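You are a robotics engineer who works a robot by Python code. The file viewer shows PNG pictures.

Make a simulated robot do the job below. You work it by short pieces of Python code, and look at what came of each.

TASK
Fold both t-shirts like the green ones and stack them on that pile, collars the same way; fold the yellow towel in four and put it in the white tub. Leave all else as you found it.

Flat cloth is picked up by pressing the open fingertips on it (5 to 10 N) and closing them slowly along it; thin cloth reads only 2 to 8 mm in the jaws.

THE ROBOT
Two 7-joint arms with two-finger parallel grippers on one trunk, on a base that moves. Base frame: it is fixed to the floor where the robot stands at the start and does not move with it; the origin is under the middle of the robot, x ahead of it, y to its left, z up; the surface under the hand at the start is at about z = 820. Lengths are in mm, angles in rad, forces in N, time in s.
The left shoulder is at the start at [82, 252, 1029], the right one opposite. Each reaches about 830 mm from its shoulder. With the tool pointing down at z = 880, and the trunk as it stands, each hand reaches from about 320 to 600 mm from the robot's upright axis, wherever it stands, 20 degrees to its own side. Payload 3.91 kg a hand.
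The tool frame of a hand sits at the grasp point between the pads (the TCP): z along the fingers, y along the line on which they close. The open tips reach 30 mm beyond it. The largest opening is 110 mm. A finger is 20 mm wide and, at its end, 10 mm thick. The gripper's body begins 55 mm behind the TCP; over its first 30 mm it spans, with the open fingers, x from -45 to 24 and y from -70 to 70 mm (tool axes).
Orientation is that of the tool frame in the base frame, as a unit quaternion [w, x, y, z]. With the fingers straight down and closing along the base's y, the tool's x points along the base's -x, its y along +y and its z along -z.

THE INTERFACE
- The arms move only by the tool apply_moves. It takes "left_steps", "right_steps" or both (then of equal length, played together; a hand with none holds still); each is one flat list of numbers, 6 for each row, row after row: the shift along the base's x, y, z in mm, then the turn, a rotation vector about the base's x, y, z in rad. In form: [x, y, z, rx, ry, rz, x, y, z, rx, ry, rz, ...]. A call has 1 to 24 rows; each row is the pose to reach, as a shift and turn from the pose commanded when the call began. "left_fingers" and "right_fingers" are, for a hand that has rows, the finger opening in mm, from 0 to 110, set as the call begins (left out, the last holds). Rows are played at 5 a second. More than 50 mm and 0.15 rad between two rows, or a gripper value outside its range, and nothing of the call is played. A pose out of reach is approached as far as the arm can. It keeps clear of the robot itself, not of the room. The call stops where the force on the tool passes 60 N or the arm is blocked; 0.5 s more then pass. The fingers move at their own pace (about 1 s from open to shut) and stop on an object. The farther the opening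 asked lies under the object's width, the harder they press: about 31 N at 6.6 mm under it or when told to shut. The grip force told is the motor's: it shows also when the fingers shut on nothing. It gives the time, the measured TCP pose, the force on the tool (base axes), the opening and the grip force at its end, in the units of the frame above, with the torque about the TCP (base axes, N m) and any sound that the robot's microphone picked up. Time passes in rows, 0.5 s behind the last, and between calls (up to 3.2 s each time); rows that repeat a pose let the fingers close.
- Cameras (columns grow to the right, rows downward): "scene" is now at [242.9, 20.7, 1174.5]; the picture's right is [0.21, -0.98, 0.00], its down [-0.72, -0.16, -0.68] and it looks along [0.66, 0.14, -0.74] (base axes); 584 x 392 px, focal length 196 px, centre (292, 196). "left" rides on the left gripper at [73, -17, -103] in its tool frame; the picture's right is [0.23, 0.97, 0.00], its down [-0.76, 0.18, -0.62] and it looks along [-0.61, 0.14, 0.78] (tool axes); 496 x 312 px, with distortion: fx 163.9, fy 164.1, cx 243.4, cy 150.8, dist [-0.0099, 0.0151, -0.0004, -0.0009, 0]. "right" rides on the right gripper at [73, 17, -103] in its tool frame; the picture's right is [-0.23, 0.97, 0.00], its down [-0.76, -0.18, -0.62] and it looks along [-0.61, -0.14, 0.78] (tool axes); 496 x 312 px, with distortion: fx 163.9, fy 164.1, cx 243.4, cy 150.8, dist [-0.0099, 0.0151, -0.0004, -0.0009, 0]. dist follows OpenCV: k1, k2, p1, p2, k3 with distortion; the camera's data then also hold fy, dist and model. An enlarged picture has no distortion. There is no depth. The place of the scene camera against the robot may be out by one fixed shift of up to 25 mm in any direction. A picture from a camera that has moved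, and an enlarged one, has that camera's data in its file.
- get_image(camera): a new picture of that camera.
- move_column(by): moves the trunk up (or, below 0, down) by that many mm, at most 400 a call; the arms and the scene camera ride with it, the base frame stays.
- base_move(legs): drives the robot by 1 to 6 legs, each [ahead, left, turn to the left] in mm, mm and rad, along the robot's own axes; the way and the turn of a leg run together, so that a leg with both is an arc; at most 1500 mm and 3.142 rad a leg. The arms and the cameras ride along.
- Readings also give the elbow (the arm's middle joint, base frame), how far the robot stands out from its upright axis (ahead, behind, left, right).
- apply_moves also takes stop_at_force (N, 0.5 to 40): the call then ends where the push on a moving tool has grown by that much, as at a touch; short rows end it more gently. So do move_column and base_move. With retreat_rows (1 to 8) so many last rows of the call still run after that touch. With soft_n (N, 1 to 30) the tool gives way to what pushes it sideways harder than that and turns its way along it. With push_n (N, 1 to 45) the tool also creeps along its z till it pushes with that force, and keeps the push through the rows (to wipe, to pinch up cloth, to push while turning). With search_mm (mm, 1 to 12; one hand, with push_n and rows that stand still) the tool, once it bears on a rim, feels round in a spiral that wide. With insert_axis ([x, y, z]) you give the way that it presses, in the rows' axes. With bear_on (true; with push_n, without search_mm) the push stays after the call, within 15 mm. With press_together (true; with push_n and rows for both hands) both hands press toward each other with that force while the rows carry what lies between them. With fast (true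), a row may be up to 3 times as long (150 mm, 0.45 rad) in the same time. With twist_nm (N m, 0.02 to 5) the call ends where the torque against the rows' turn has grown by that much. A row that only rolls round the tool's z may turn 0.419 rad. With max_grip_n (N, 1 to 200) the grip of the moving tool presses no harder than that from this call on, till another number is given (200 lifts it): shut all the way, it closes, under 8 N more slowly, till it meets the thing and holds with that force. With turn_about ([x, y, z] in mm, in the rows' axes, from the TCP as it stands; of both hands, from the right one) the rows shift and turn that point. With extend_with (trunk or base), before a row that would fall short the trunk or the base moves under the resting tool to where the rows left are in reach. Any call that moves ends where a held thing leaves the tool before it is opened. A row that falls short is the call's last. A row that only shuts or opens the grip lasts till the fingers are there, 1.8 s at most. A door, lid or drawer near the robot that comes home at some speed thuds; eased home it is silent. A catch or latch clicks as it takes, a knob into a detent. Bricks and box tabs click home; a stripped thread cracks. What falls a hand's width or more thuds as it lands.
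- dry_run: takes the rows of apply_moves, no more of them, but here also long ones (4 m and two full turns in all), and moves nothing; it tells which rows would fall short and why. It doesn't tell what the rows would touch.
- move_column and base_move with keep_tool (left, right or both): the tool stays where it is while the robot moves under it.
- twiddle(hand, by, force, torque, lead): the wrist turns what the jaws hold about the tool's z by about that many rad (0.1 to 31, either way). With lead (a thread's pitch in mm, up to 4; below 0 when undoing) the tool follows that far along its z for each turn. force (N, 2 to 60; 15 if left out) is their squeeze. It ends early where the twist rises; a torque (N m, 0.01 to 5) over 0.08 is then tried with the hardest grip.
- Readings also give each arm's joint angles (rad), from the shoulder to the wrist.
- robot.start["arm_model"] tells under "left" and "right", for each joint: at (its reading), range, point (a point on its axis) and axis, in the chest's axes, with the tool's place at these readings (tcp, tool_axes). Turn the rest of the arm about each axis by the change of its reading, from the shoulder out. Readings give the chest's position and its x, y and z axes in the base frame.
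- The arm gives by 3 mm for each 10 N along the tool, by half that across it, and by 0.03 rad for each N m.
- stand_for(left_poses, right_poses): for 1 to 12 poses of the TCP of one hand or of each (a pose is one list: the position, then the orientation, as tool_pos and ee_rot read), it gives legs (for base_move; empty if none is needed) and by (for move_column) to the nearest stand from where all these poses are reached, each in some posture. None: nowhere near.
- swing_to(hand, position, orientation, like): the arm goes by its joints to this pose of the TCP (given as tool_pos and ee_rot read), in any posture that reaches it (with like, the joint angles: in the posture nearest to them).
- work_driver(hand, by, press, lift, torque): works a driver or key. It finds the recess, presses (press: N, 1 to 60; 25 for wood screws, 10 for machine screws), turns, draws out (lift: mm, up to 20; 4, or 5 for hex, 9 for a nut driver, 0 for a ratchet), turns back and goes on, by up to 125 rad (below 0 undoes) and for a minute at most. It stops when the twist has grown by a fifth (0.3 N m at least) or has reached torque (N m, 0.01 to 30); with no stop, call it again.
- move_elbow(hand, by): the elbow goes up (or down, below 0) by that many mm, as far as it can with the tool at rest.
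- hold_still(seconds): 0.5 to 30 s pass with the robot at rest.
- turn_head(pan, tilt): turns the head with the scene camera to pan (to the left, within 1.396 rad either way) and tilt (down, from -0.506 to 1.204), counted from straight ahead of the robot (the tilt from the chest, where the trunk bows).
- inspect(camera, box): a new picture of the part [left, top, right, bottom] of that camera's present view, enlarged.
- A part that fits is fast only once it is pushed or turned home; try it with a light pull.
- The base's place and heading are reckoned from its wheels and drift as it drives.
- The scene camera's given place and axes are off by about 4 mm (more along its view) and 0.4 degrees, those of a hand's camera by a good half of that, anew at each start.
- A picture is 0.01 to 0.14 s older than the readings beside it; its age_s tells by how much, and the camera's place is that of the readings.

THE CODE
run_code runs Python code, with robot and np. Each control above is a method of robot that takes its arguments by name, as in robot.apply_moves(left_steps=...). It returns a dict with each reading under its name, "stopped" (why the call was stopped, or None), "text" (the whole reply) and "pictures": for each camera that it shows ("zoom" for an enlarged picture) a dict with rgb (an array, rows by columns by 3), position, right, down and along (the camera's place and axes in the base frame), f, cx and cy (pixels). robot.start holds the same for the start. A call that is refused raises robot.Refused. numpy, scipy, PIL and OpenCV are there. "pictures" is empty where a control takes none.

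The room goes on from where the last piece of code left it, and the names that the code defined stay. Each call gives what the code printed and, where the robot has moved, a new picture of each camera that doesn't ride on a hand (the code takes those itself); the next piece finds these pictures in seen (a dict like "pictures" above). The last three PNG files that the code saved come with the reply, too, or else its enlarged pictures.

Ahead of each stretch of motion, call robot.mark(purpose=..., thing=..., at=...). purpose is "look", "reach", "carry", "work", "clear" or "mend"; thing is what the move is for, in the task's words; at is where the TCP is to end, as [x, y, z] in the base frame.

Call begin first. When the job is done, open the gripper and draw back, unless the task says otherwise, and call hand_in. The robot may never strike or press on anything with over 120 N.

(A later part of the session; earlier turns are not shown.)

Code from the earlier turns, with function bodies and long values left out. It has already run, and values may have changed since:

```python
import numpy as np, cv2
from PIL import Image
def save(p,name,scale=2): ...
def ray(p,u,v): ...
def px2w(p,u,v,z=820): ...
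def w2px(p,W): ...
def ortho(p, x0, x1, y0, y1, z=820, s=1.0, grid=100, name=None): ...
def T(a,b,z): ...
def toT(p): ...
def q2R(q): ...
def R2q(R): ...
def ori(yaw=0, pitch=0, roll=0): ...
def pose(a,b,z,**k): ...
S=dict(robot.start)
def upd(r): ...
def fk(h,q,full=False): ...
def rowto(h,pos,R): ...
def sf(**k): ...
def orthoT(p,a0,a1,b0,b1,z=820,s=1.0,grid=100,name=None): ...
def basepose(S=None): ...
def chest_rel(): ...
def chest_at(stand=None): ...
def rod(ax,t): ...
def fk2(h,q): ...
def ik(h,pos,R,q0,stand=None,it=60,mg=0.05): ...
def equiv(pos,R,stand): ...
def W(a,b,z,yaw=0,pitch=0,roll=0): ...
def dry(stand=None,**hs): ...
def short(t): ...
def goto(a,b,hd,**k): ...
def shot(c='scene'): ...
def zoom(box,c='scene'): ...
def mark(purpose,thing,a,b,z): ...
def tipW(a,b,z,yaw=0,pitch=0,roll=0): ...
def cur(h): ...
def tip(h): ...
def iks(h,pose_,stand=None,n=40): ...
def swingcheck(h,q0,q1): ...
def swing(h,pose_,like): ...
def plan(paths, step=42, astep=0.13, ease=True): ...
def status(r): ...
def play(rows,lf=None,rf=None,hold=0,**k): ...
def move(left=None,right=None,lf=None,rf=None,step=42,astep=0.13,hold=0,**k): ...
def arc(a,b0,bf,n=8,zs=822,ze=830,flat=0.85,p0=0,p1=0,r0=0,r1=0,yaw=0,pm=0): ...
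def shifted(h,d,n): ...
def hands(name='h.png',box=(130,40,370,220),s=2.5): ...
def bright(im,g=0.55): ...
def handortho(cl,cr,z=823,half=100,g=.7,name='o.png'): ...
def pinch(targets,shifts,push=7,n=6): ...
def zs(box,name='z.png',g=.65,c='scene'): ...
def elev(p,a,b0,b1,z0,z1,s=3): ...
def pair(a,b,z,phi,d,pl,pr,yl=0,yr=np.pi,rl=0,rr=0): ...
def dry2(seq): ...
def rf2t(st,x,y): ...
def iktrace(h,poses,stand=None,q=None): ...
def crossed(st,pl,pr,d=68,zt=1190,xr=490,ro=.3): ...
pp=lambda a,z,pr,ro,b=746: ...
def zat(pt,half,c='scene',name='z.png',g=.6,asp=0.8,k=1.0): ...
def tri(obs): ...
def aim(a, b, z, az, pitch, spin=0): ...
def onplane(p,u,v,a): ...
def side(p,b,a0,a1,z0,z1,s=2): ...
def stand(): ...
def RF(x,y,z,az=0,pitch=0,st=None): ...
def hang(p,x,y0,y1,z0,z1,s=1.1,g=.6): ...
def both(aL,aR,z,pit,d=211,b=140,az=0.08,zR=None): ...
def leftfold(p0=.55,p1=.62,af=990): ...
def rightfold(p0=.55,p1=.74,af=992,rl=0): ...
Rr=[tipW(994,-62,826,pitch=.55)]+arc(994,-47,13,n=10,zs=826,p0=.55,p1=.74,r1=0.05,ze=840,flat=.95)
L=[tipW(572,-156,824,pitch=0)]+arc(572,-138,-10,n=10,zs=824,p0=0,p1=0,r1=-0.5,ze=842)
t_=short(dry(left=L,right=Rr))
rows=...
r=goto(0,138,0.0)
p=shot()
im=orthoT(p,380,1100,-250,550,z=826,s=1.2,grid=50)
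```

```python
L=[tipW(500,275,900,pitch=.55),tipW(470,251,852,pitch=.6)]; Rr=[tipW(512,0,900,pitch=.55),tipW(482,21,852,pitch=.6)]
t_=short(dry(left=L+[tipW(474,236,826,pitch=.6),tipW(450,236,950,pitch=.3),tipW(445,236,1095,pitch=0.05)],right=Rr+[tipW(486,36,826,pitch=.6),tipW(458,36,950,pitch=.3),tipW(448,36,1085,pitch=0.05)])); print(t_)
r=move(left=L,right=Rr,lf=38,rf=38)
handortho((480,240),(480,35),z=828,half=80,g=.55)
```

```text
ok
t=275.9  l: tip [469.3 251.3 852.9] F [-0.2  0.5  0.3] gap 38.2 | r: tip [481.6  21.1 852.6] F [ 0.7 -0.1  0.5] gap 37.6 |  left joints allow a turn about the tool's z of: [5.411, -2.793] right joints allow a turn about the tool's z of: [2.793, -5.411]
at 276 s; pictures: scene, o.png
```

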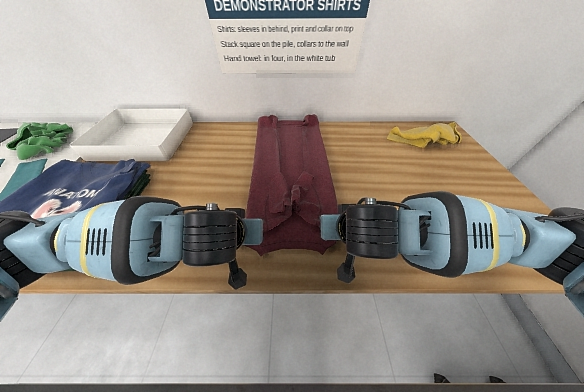

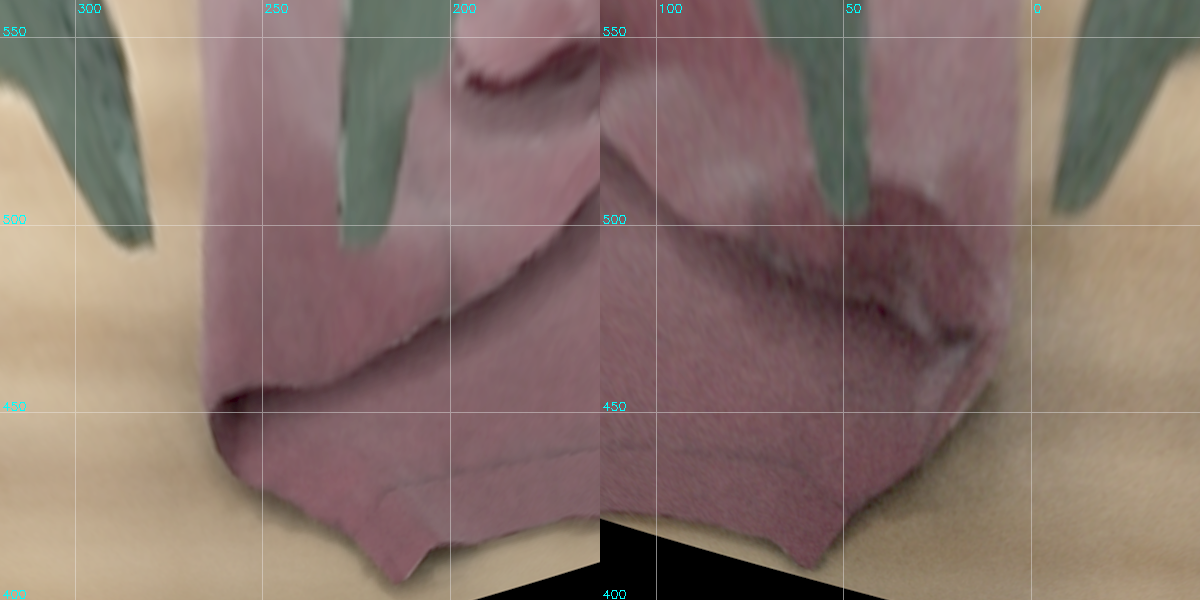

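```python
r=pinch({'left':tipW(463,251,831,pitch=.6),'right':tipW(478,19,831,pitch=.6)},{'left':(0,-15,0),'right':(0,15,0)})
hands(name='h1.png')
if min(S['left_finger_gap'],S['right_finger_gap'])>1.5:
    mark('work','red t-shirt',440,236,1125)
    aL,aR=tip('left')[0],tip('right')[0]; dA=aR-aL
    r=move(left=[tipW(455,236,875,pitch=.52),tipW(435,235,970,pitch=.3),tipW(440,234,1100,pitch=0.05)],right=[tipW(455+dA,35,875,pitch=.52),tipW(440+dA*.5,35,965,pitch=.3),tipW(443,35,1100-dA*.8,pitch=0.05)],step=32)
    p=shot(); Image.fromarray(bright(cv2.resize(p['rgb'],None,fx=2,fy=2,interpolation=cv2.INTER_CUBIC),.65)).save('s.png'); hands(box=(0,0,496,260))
```

```text
t=277.5  l: tip [466.3 251.1 826. ] F [-1.5  1.7  6.5] gap 38.0 | r: tip [482.9  19.9 825. ] F [-0.9 -1.1  6.4] gap 37.6 |  left joints allow a turn about the tool's z of: [5.411, -2.793] right joints allow a turn about the tool's z of: [2.793, -5.411]
t=279.1  l: tip [468.6 236.7 825.7] F [-1.3  2.6  9.8] gap 4.4 | r: tip [484.5  33.4 824.9] F [ 0.2 -2.2  8.2] gap 6.0 |  left joints allow a turn about the tool's z of: [5.411, -2.793] right joints allow a turn about the tool's z of: [2.618, -5.411]
t=281.4  l: tip [ 439.5  234.1 1097. ] F [ 0.5 -0.1  0.1] gap 4.4 | r: tip [ 443.8   35.9 1084. ] F [ 0.7  0.3 -0.5] gap 4.8 |  left joints allow a turn about the tool's z of: [4.363, -1.745] right joints allow a turn about the tool's z of: [1.92, -4.363]
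at 282 s; pictures: scene, h1.png, s.png, h.png
```

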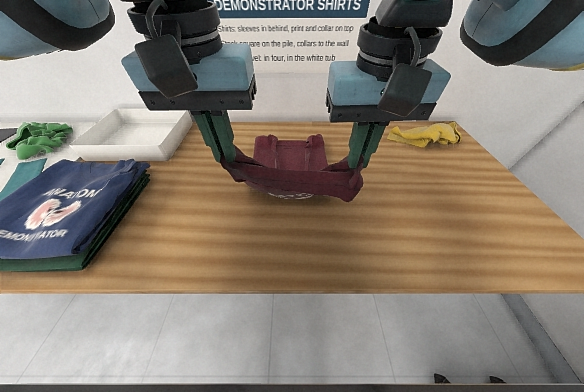

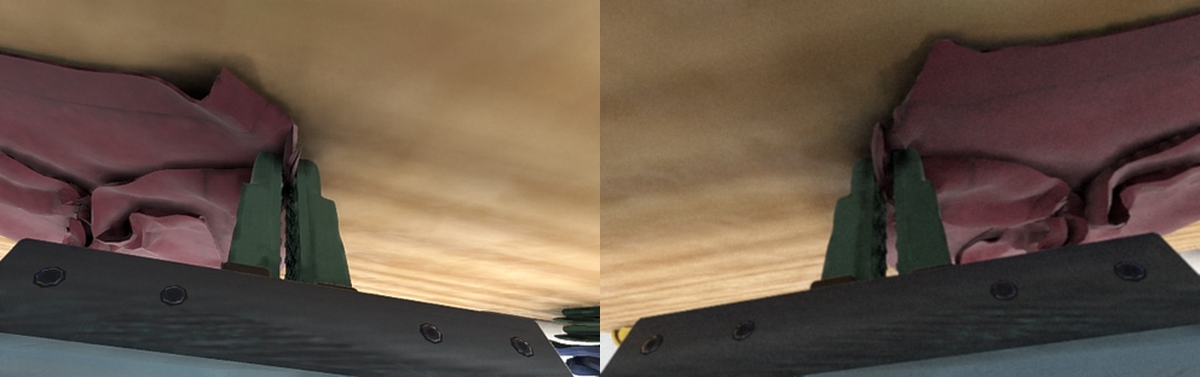

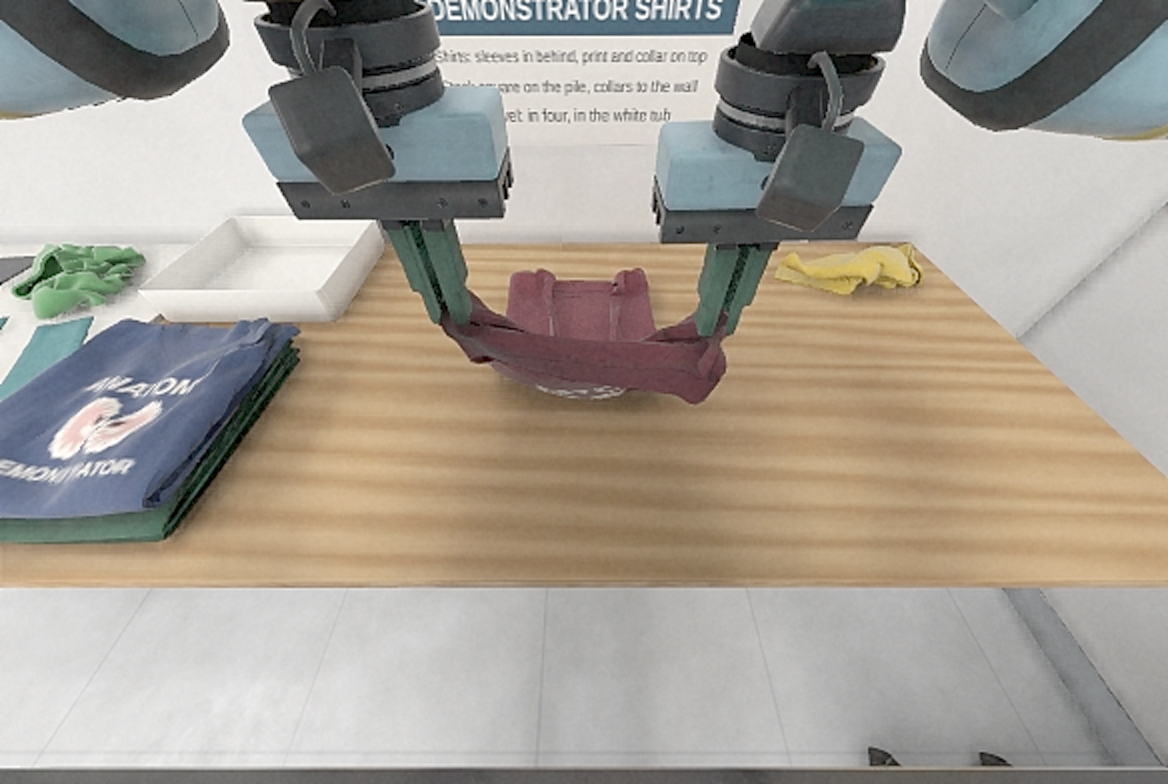

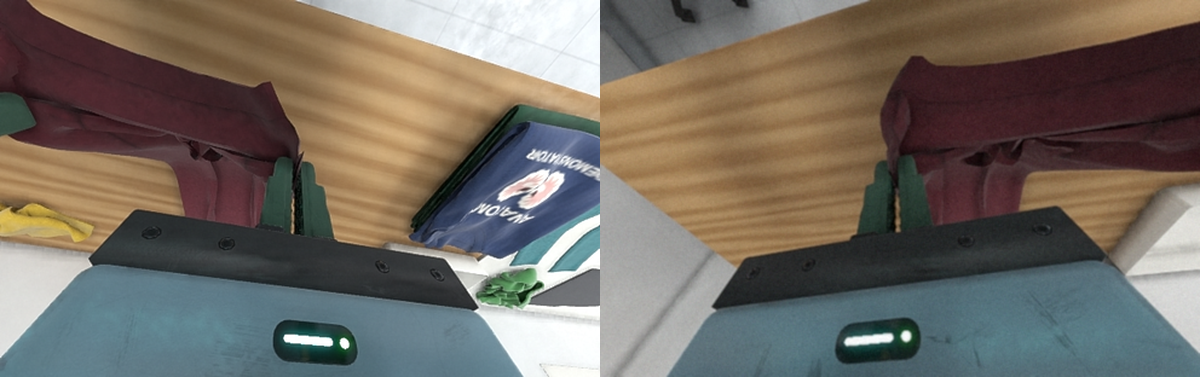

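```python
z=zoom([235,120,345,200]); im=orthoT(z,650,1050,-50,350,z=830,s=2,grid=50); Image.fromarray(bright(im,.55)).save('o.png')
for sa in [150,190,220]:
  for pe in [-0.2,-0.4]:
    L=[tipW(sa+442,245,1095,pitch=0.05),tipW(740,245,965,pitch=pe*.7),tipW(850,248,862,pitch=pe)]; Rr=[tipW(sa+445,46,1085,pitch=0.05),tipW(735,46,960,pitch=pe*.7),tipW(836,49,862,pitch=pe)]
    print(sa,pe,short(dry((sa,146,0),left=L,right=Rr)))
```

```text
150 -0.2 left hand row 3 row 3: the arm is stretched; short by 58.0 mm and 0.017 rad | right hand row 3 row 3: the arm is stretched; short by 45.0 mm and 0.017 rad
150 -0.4 left hand row 3 row 3: the arm is stretched; short by 102.0 mm and 0.07 rad | right hand row 3 row 3: the arm is stretched; short by 89.0 mm and 0.07 rad
190 -0.2 left hand row 3 row 3: the arm is stretched; short by 9.0 mm and 0.0 rad
190 -0.4 left hand row 3 row 3: the arm is stretched; short by 56.0 mm and 0.052 rad | right hand row 3 row 3: the arm is stretched; short by 44.0 mm and 0.035 rad
220 -0.2 ok
220 -0.4 left hand row 3 row 3: the arm is stretched; short by 23.0 mm and 0.017 rad | right hand row 3 row 3: the arm is stretched; short by 12.0 mm and 0.017 rad
at 282 s; pictures: scene, o.png
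```

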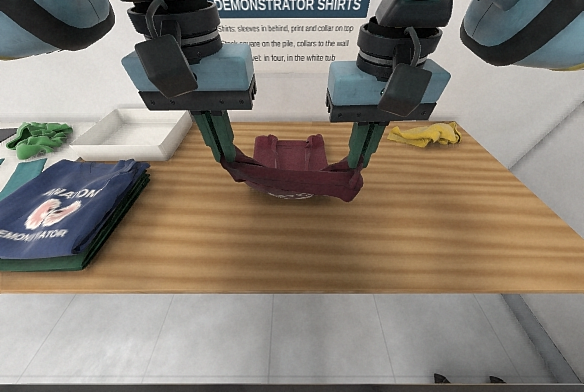

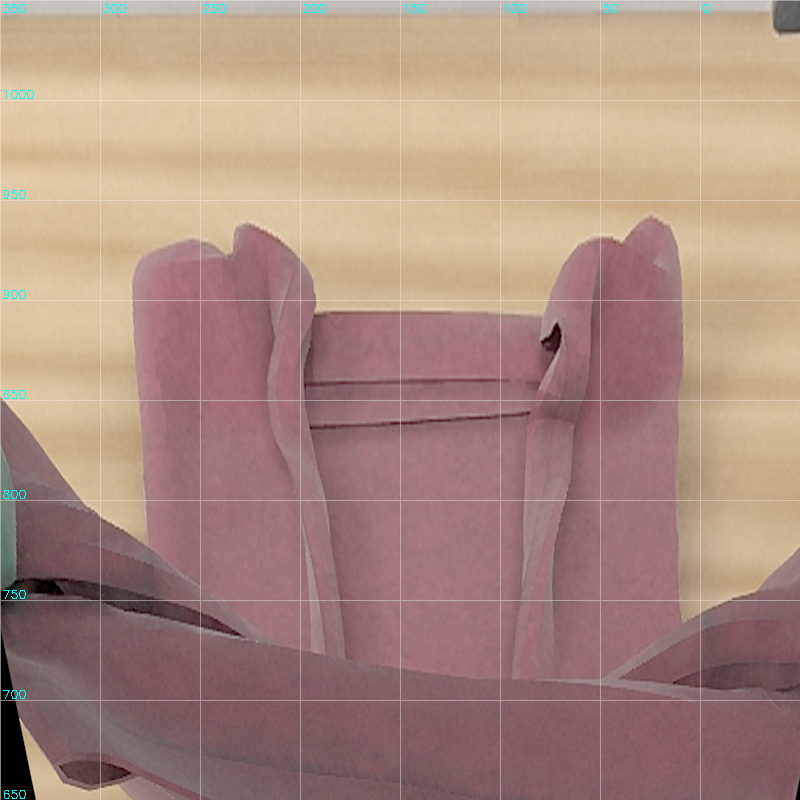

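```python
mark('work','red t-shirt',868,246,897)
r=goto(225,144,0.0); status(r)
L=[tipW(695,243,1030,pitch=-.1),tipW(770,245,950,pitch=-.25),tipW(835,246,890,pitch=-.3),tipW(856,246,870,pitch=-.3)]
Rr=[tipW(690,45,1020,pitch=-.1),tipW(760,46,945,pitch=-.25),tipW(822,47,890,pitch=-.3),tipW(841,47,870,pitch=-.3)]
t_=short(dry(left=L,right=Rr)); print(t_)
if t_=='ok':
    r=move(left=L,right=Rr,step=28)
    z=zs([205,140,385,330],g=.55); im=orthoT(shot(),500,1000,-100,400,z=840,s=1.6,grid=50); Image.fromarray(bright(im,.55)).save('o.png'); hands(box=(60,0,430,230))
```

```text
stand [235.1 139.9] -0.005 None
t=284.2  l: tip [ 677.3  240.9 1095.9] F [ 0.2  0.1 -0.3] gap 4.4 | r: tip [ 680.1   43.1 1083.2] F [ 0.6  0.1 -0.1] gap 4.8 |  
ok
t=287.6  l: tip [855.7 245.9 870.5] F [-0.2 -0.3  0.6] gap 4.4 | r: tip [839.8  47.4 870.6] F [ 0.4 -0.2  0.3] gap 4.8 |  left joints allow a turn about the tool's z of: [3.491, -2.443] right joints allow a turn about the tool's z of: [2.443, -3.491]
at 288 s; pictures: scene, z.png, o.png, h.png
```

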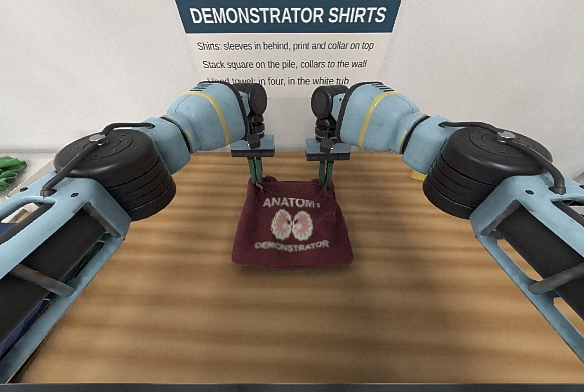

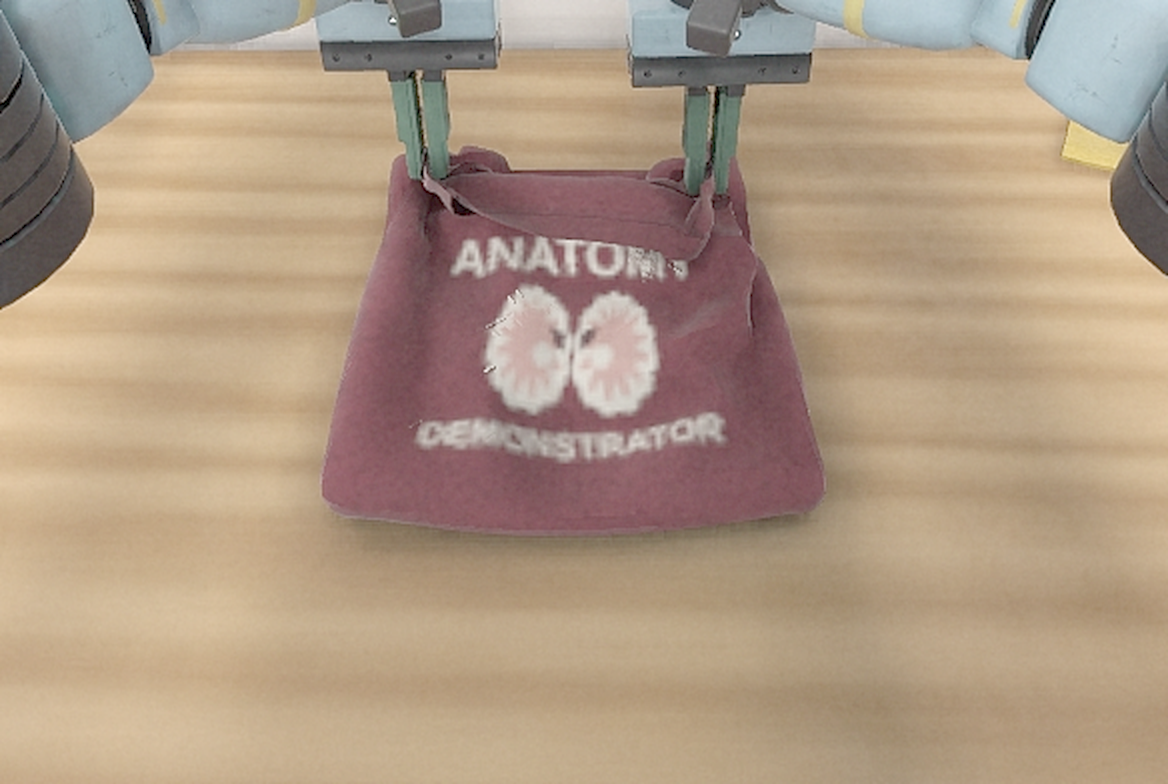

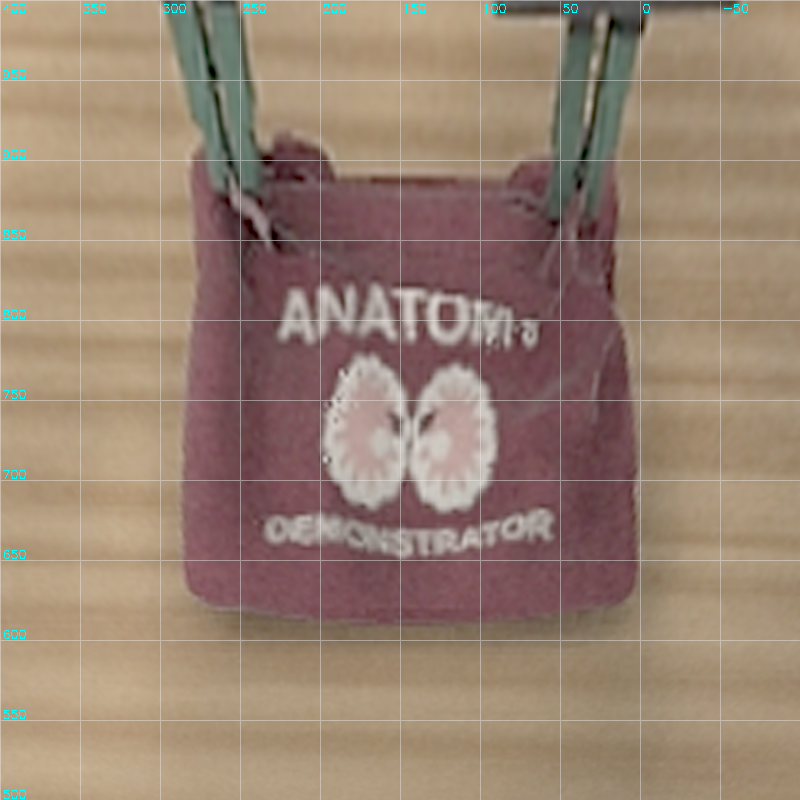

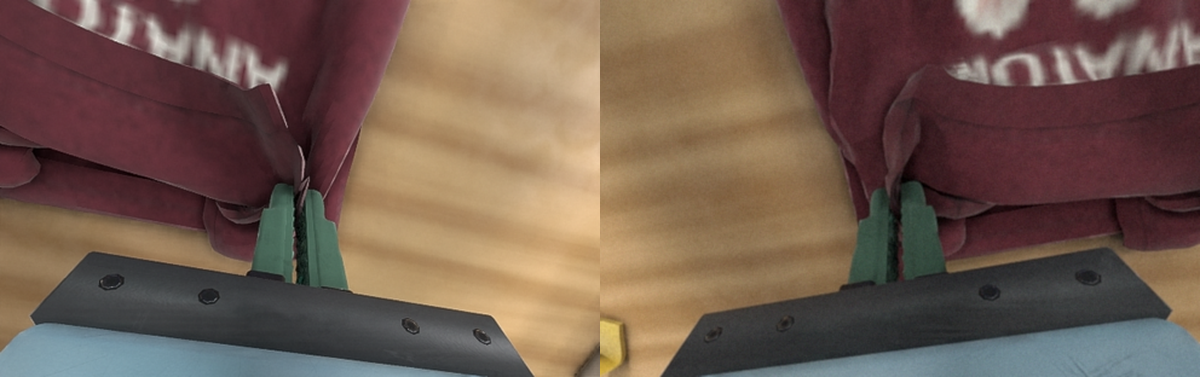

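```python
import inspect as _i
print(stand(), tip('left'), tip('right'))
p=shot('scene')
orthoT(p,500,1060,-100,400,830,2,50,'o.png')
hands('h.png')
```

```text
(np.float64(235.39731145389274), np.float64(139.919283018028), -0.0050000000000000044) [855.69212074 245.85458879 870.53614852] [839.75680124  47.41197255 870.61114923]
at 288 s; pictures: o.png, h.png
```

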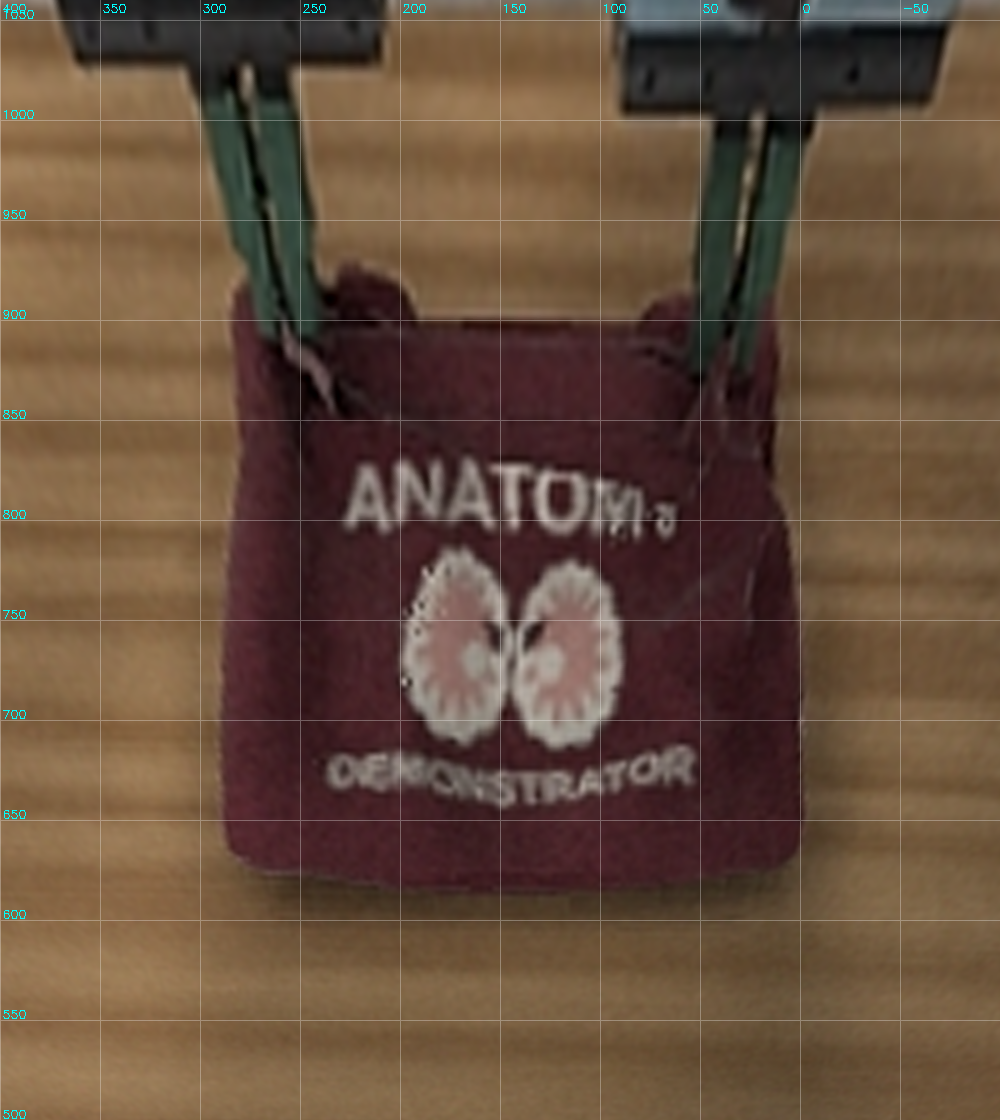

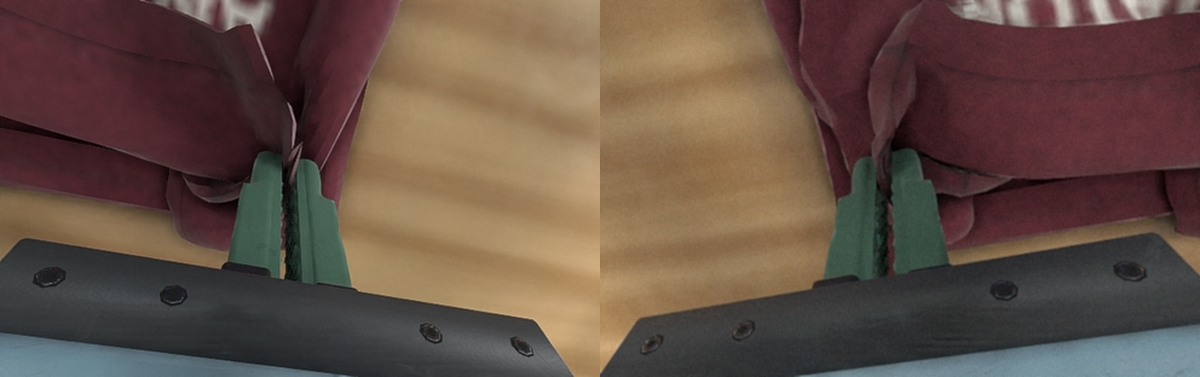

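```python
from PIL import Image
L=shot('left'); R=shot('right')
def rot(p,s=2,g=0.6):
    im=Image.fromarray((255*(np.asarray(p['rgb'])/255.)**g).astype(np.uint8)).rotate(180)
    return im.resize((int(im.width*s),int(im.height*s)),Image.LANCZOS)
a=rot(L);b=rot(R)
im=Image.new('RGB',(a.width,a.height*2)); im.paste(a,(0,0)); im.paste(b,(0,a.height)); im.save('h.png')
zat(T(840,145,850),200,'scene','z.png',0.5,0.6)
```

```text
at 288 s; pictures: h.png, z.png
```

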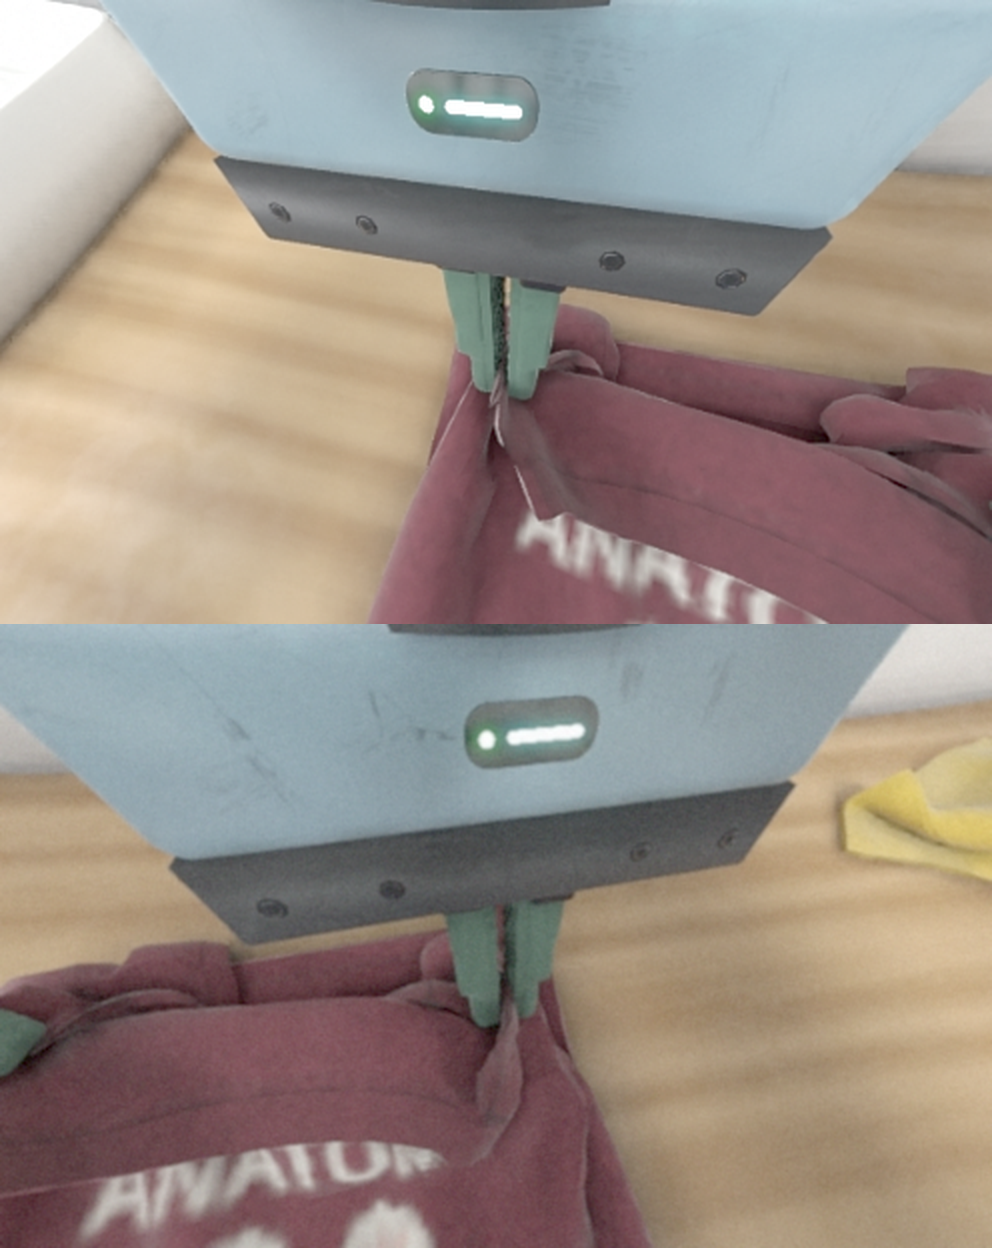

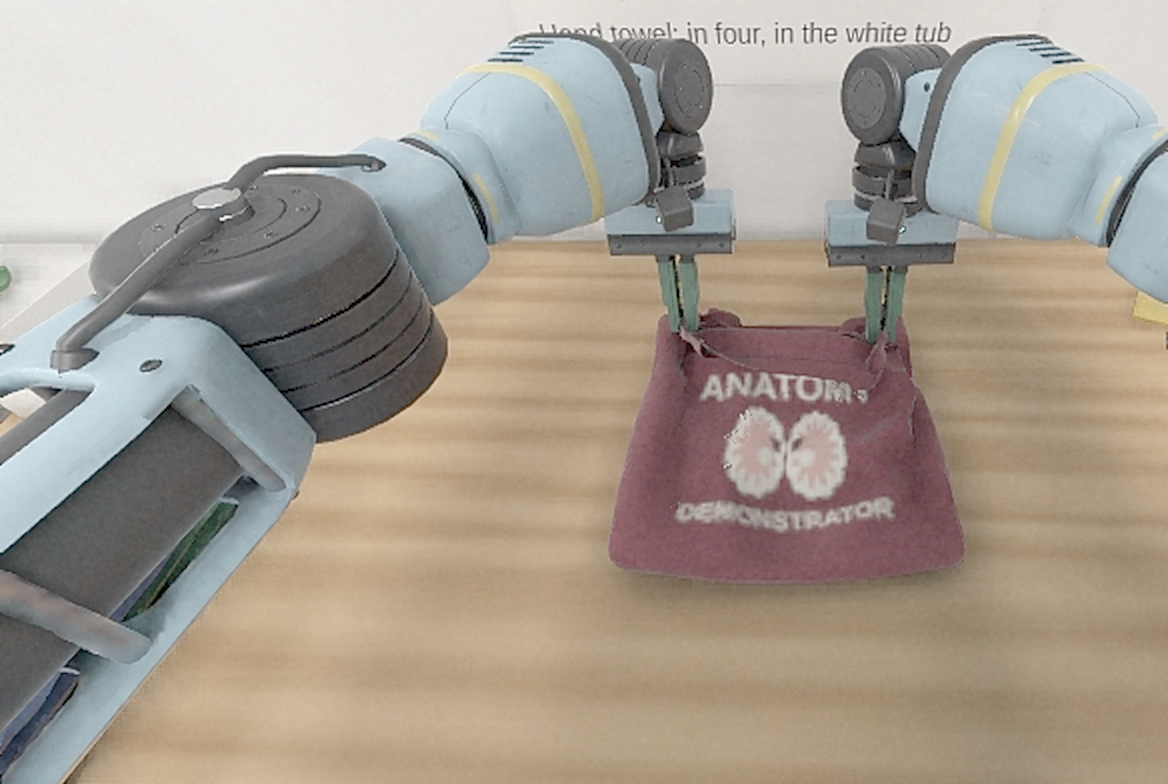

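```python
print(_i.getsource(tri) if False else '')
zl=zoom((170,20,330,160),'left'); zr=zoom((170,10,330,150),'right')
zsn=zoom((250,120,350,190),'scene')
print(zl['rgb'].shape, zr['rgb'].shape, zsn['rgb'].shape)
def sv(p,n,g=0.55):
    Image.fromarray((255*(np.asarray(p['rgb'])/255.)**g).astype(np.uint8)).save(n)
sv(zl,'a.png');sv(zr,'b.png');sv(zsn,'c.png')
```

```text
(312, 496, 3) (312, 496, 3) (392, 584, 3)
at 288 s; pictures: a.png, b.png, c.png
```

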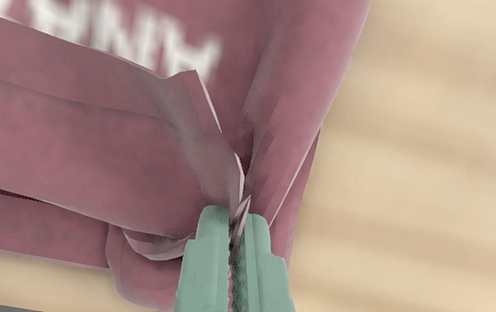

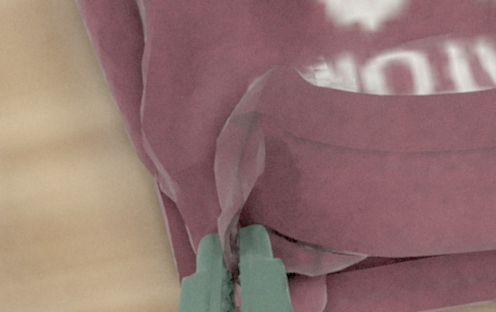

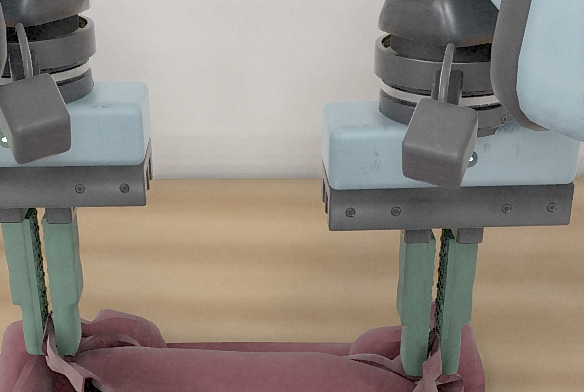

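```python
zsn=zoom((245,160,345,227),'scene')
im=Image.fromarray((255*(np.asarray(zsn['rgb'])/255.)**0.55).astype(np.uint8)).resize((1168,784),Image.LANCZOS); im.save('c.png')
```

```text
at 288 s; pictures: c.png
```

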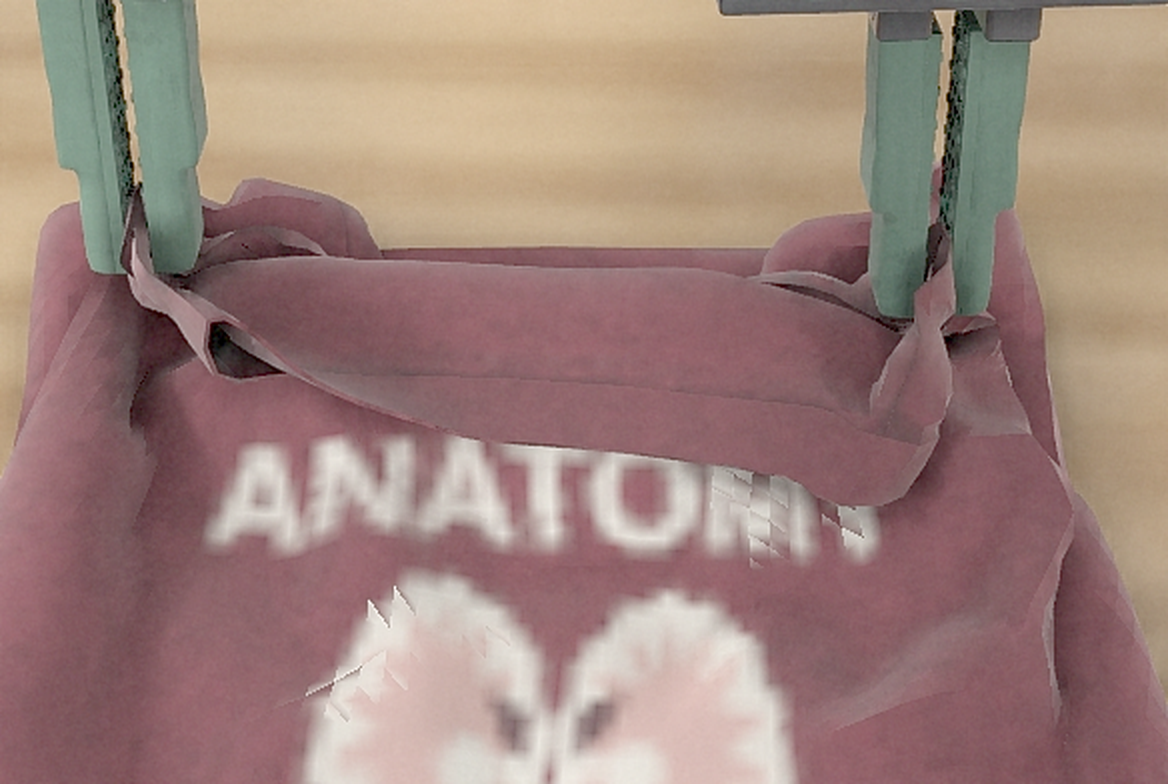

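```python
def ray(p,u,v):
    d=np.array(p['along'])+np.array(p['right'])*(u-p['cx'])/p['f']+np.array(p['down'])*(v-p['cy'])/p['f']
    return np.array(p['position']),d/np.linalg.norm(d)
def tri2(obs):
    A=np.zeros((3,3));B=np.zeros(3)
    rs=[ray(*o) for o in obs]
    for o,d in rs:
        M=np.eye(3)-np.outer(d,d);A+=M;B+=M@o
    X=np.linalg.solve(A,B)
    return np.round(toT(X),1),[round(float(np.linalg.norm(np.cross(X-o,d))),1) for o,d in rs]
print('L neck',tri2([(zl,195,70),(zsn,210/2,322/2)]))
print('L tip inner',tri2([(zl,213,207),(zsn,175/2,272/2)]))
print('R tip inner',tri2([(zr,255,226),(zsn,895/2,316/2)]))
print('R neck',tri2([(zr,283,66),(zsn,880/2,503/2)]))
print('print A', tri2([(zl,215,40),(zsn,215/2,548/2)]))
```

```text
L neck (array([806.7, 220.7, 895.9]), [1.0, 1.0])
L tip inner (array([847.6, 235.3, 871.3]), [0.4, 0.4])
R tip inner (array([829.8,  58.6, 872.9]), [0.3, 0.3])
R neck (array([777.3,  72.8, 867.9]), [6.2, 6.2])
print A (array([785.4, 223.6, 839.7]), [0.7, 0.7])
at 288 s; pictures: none, as the robot has not moved
```

```python
mark('clear','red t-shirt',800,145,960)
pl=[tipW(862,256,895,0,-0.28),tipW(858,262,935,0,-0.15),tipW(800,270,965,0,0.2)]
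pr=[tipW(846,37,895,0,-0.28),tipW(845,30,935,0,-0.15),tipW(800,20,965,0,0.2)]
print(short(dry(None,left=pl,right=pr)))
rows=plan({'left':pl,'right':pr},step=30)
for k in rows: rows[k]=[cur(k)]*2+rows[k]
r=play(rows,lf=34,rf=34)
print(r['stopped'],tip('left'),tip('right'))
zsn=zoom((235,160,355,240),'scene')
im=Image.fromarray((255*(np.asarray(zsn['rgb'])/255.)**0.55).astype(np.uint8)).resize((1168,784),Image.LANCZOS); im.save('c.png')
L=shot('left'); R=shot('right')
a=rot(L);b=rot(R)
im=Image.new('RGB',(a.width,a.height*2)); im.paste(a,(0,0)); im.paste(b,(0,a.height)); im.save('h.png')
```

```text
ok
t=290.0  l: tip [799.7 270.4 964.8] F [-0.2  0.4  0.1] gap 34.4 | r: tip [799.7  19.9 964.5] F [ 0.6 -0.4  0.3] gap 33.8 |  left joints allow a turn about the tool's z of: [4.014, -1.745] right joints allow a turn about the tool's z of: [1.745, -4.014]
None [799.69969505 270.35663538 964.82278667] [799.70346995  19.94698674 964.49574238]
at 290 s; pictures: scene, c.png, h.png
```

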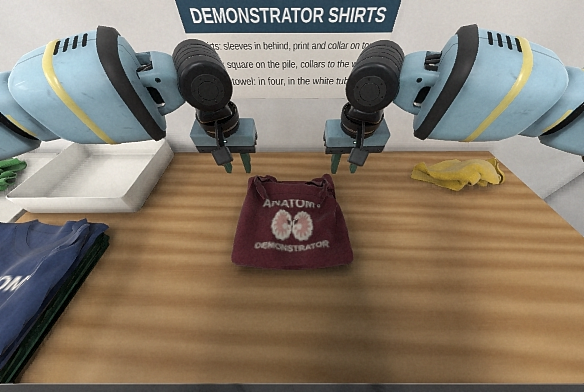

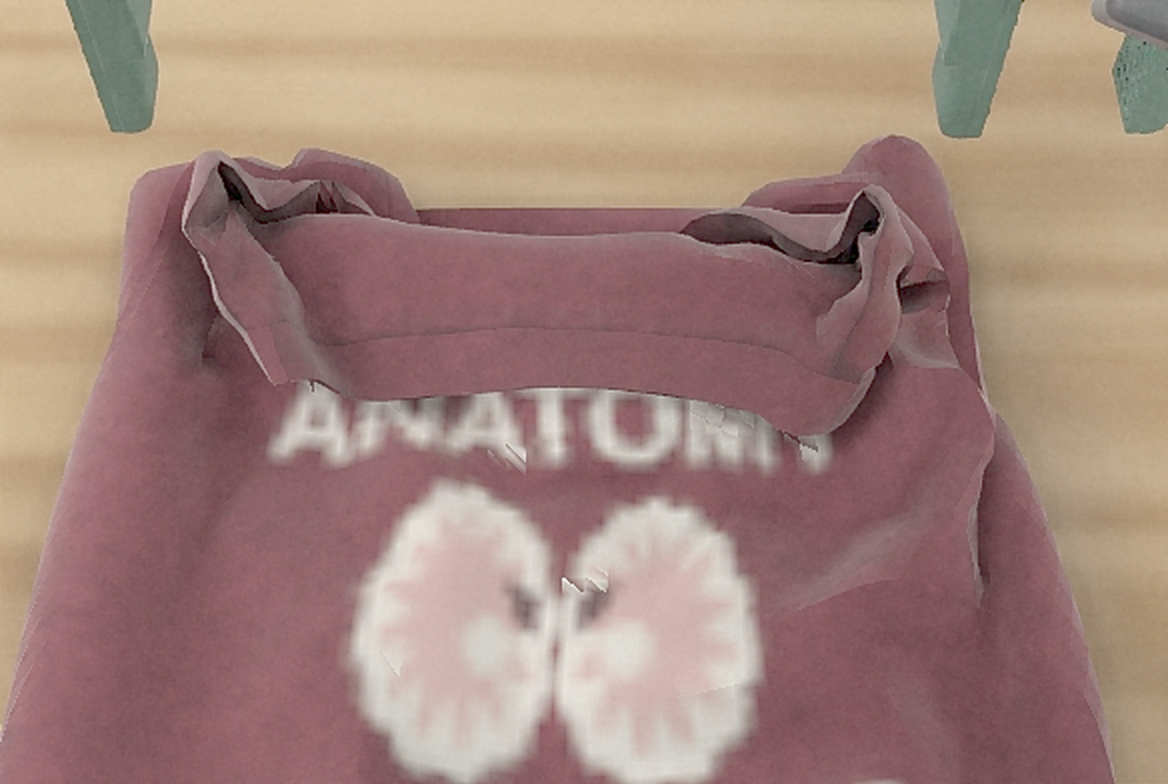

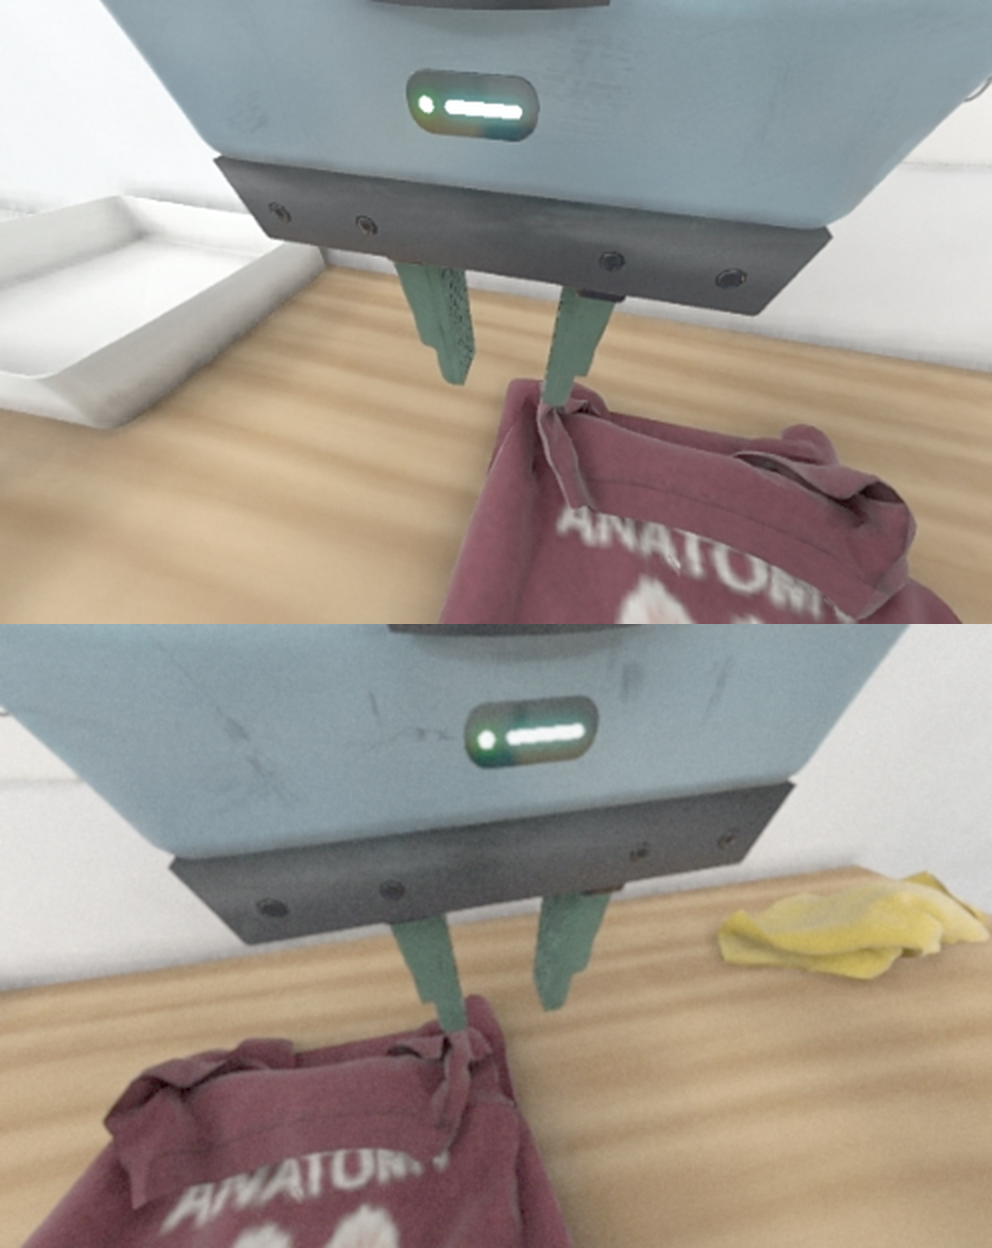

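```python
zl=zoom((40,0,260,140),'left'); zr=zoom((250,0,470,140),'right')
for p,n in((zl,'a.png'),(zr,'b.png')):
    Image.fromarray((255*(np.asarray(p['rgb'])/255.)**0.55).astype(np.uint8)).resize((992,624),Image.LANCZOS).save(n)
```

```text
at 290 s; pictures: a.png, b.png
```

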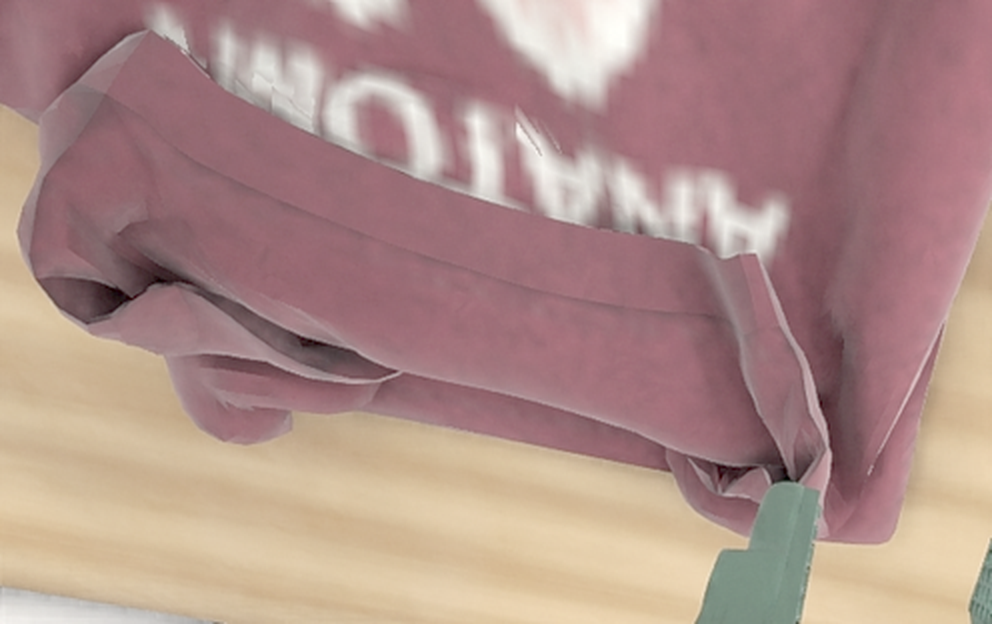

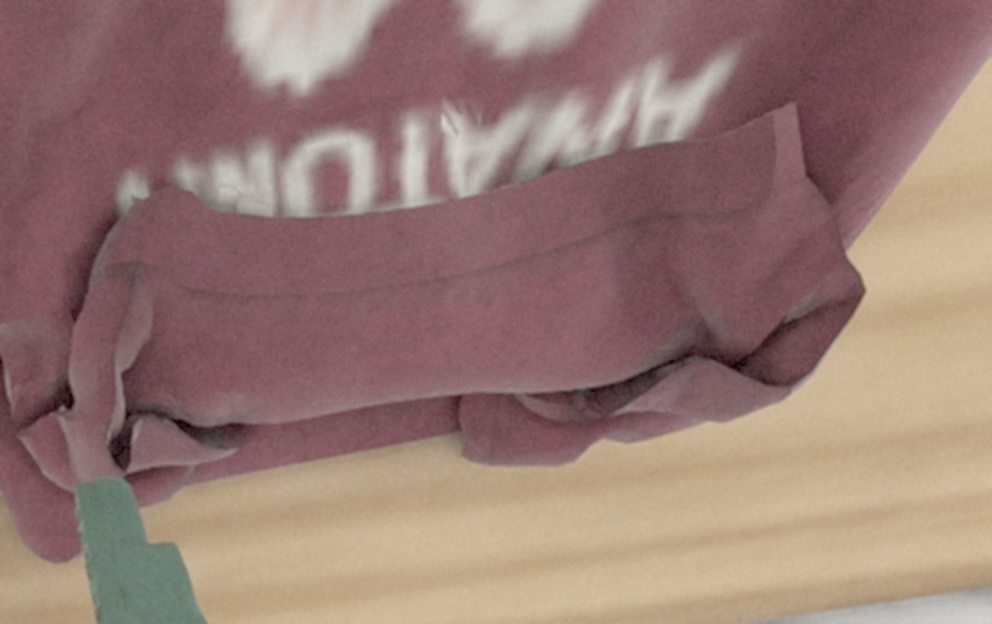

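```python
print('L neck',tri2([(zl,755/2,253/2),(zr,793/2,103/2),(zsn,275/2,383/2)]))
print('R neck',tri2([(zl,148/2,30/2),(zr,160/2,184/2),(zsn,825/2,435/2)]))
print('print A', tri2([(zl,785/2,200/2),(zr,738/2,47/2),(zsn,275/2,457/2)]))
print('R pinch top', tri2([(zl,35/2,270/2),(zsn,872/2,188/2)]))
print('L pinch top', tri2([(zr,862/2,290/2),(zsn,186/2,222/2)]))
print('R lump', tri2([(zl,245/2,442/2),(zr,55/2,560/2),(zsn,890/2,137/2)]))
p=shot('scene')
orthoT(p,550,1000,-50,350,835,2,50,'o.png')
```

```text
L neck (array([789.3, 221.9, 871.4]), [1.3, 2.7, 2.4])
R neck (array([777.4,  72.8, 859.1]), [2.3, 3.6, 5.5])
print A (array([784.4, 225. , 843.9]), [1.6, 2.4, 2.6])
R pinch top (array([823.2,  55.8, 904.8]), [4.1, 4.1])
L pinch top (array([832. , 247.3, 891.8]), [1.5, 1.5])
R lump (array([916.4,  29.1, 842. ]), [0.5, 1.3, 1.6])
at 290 s; pictures: o.png
```

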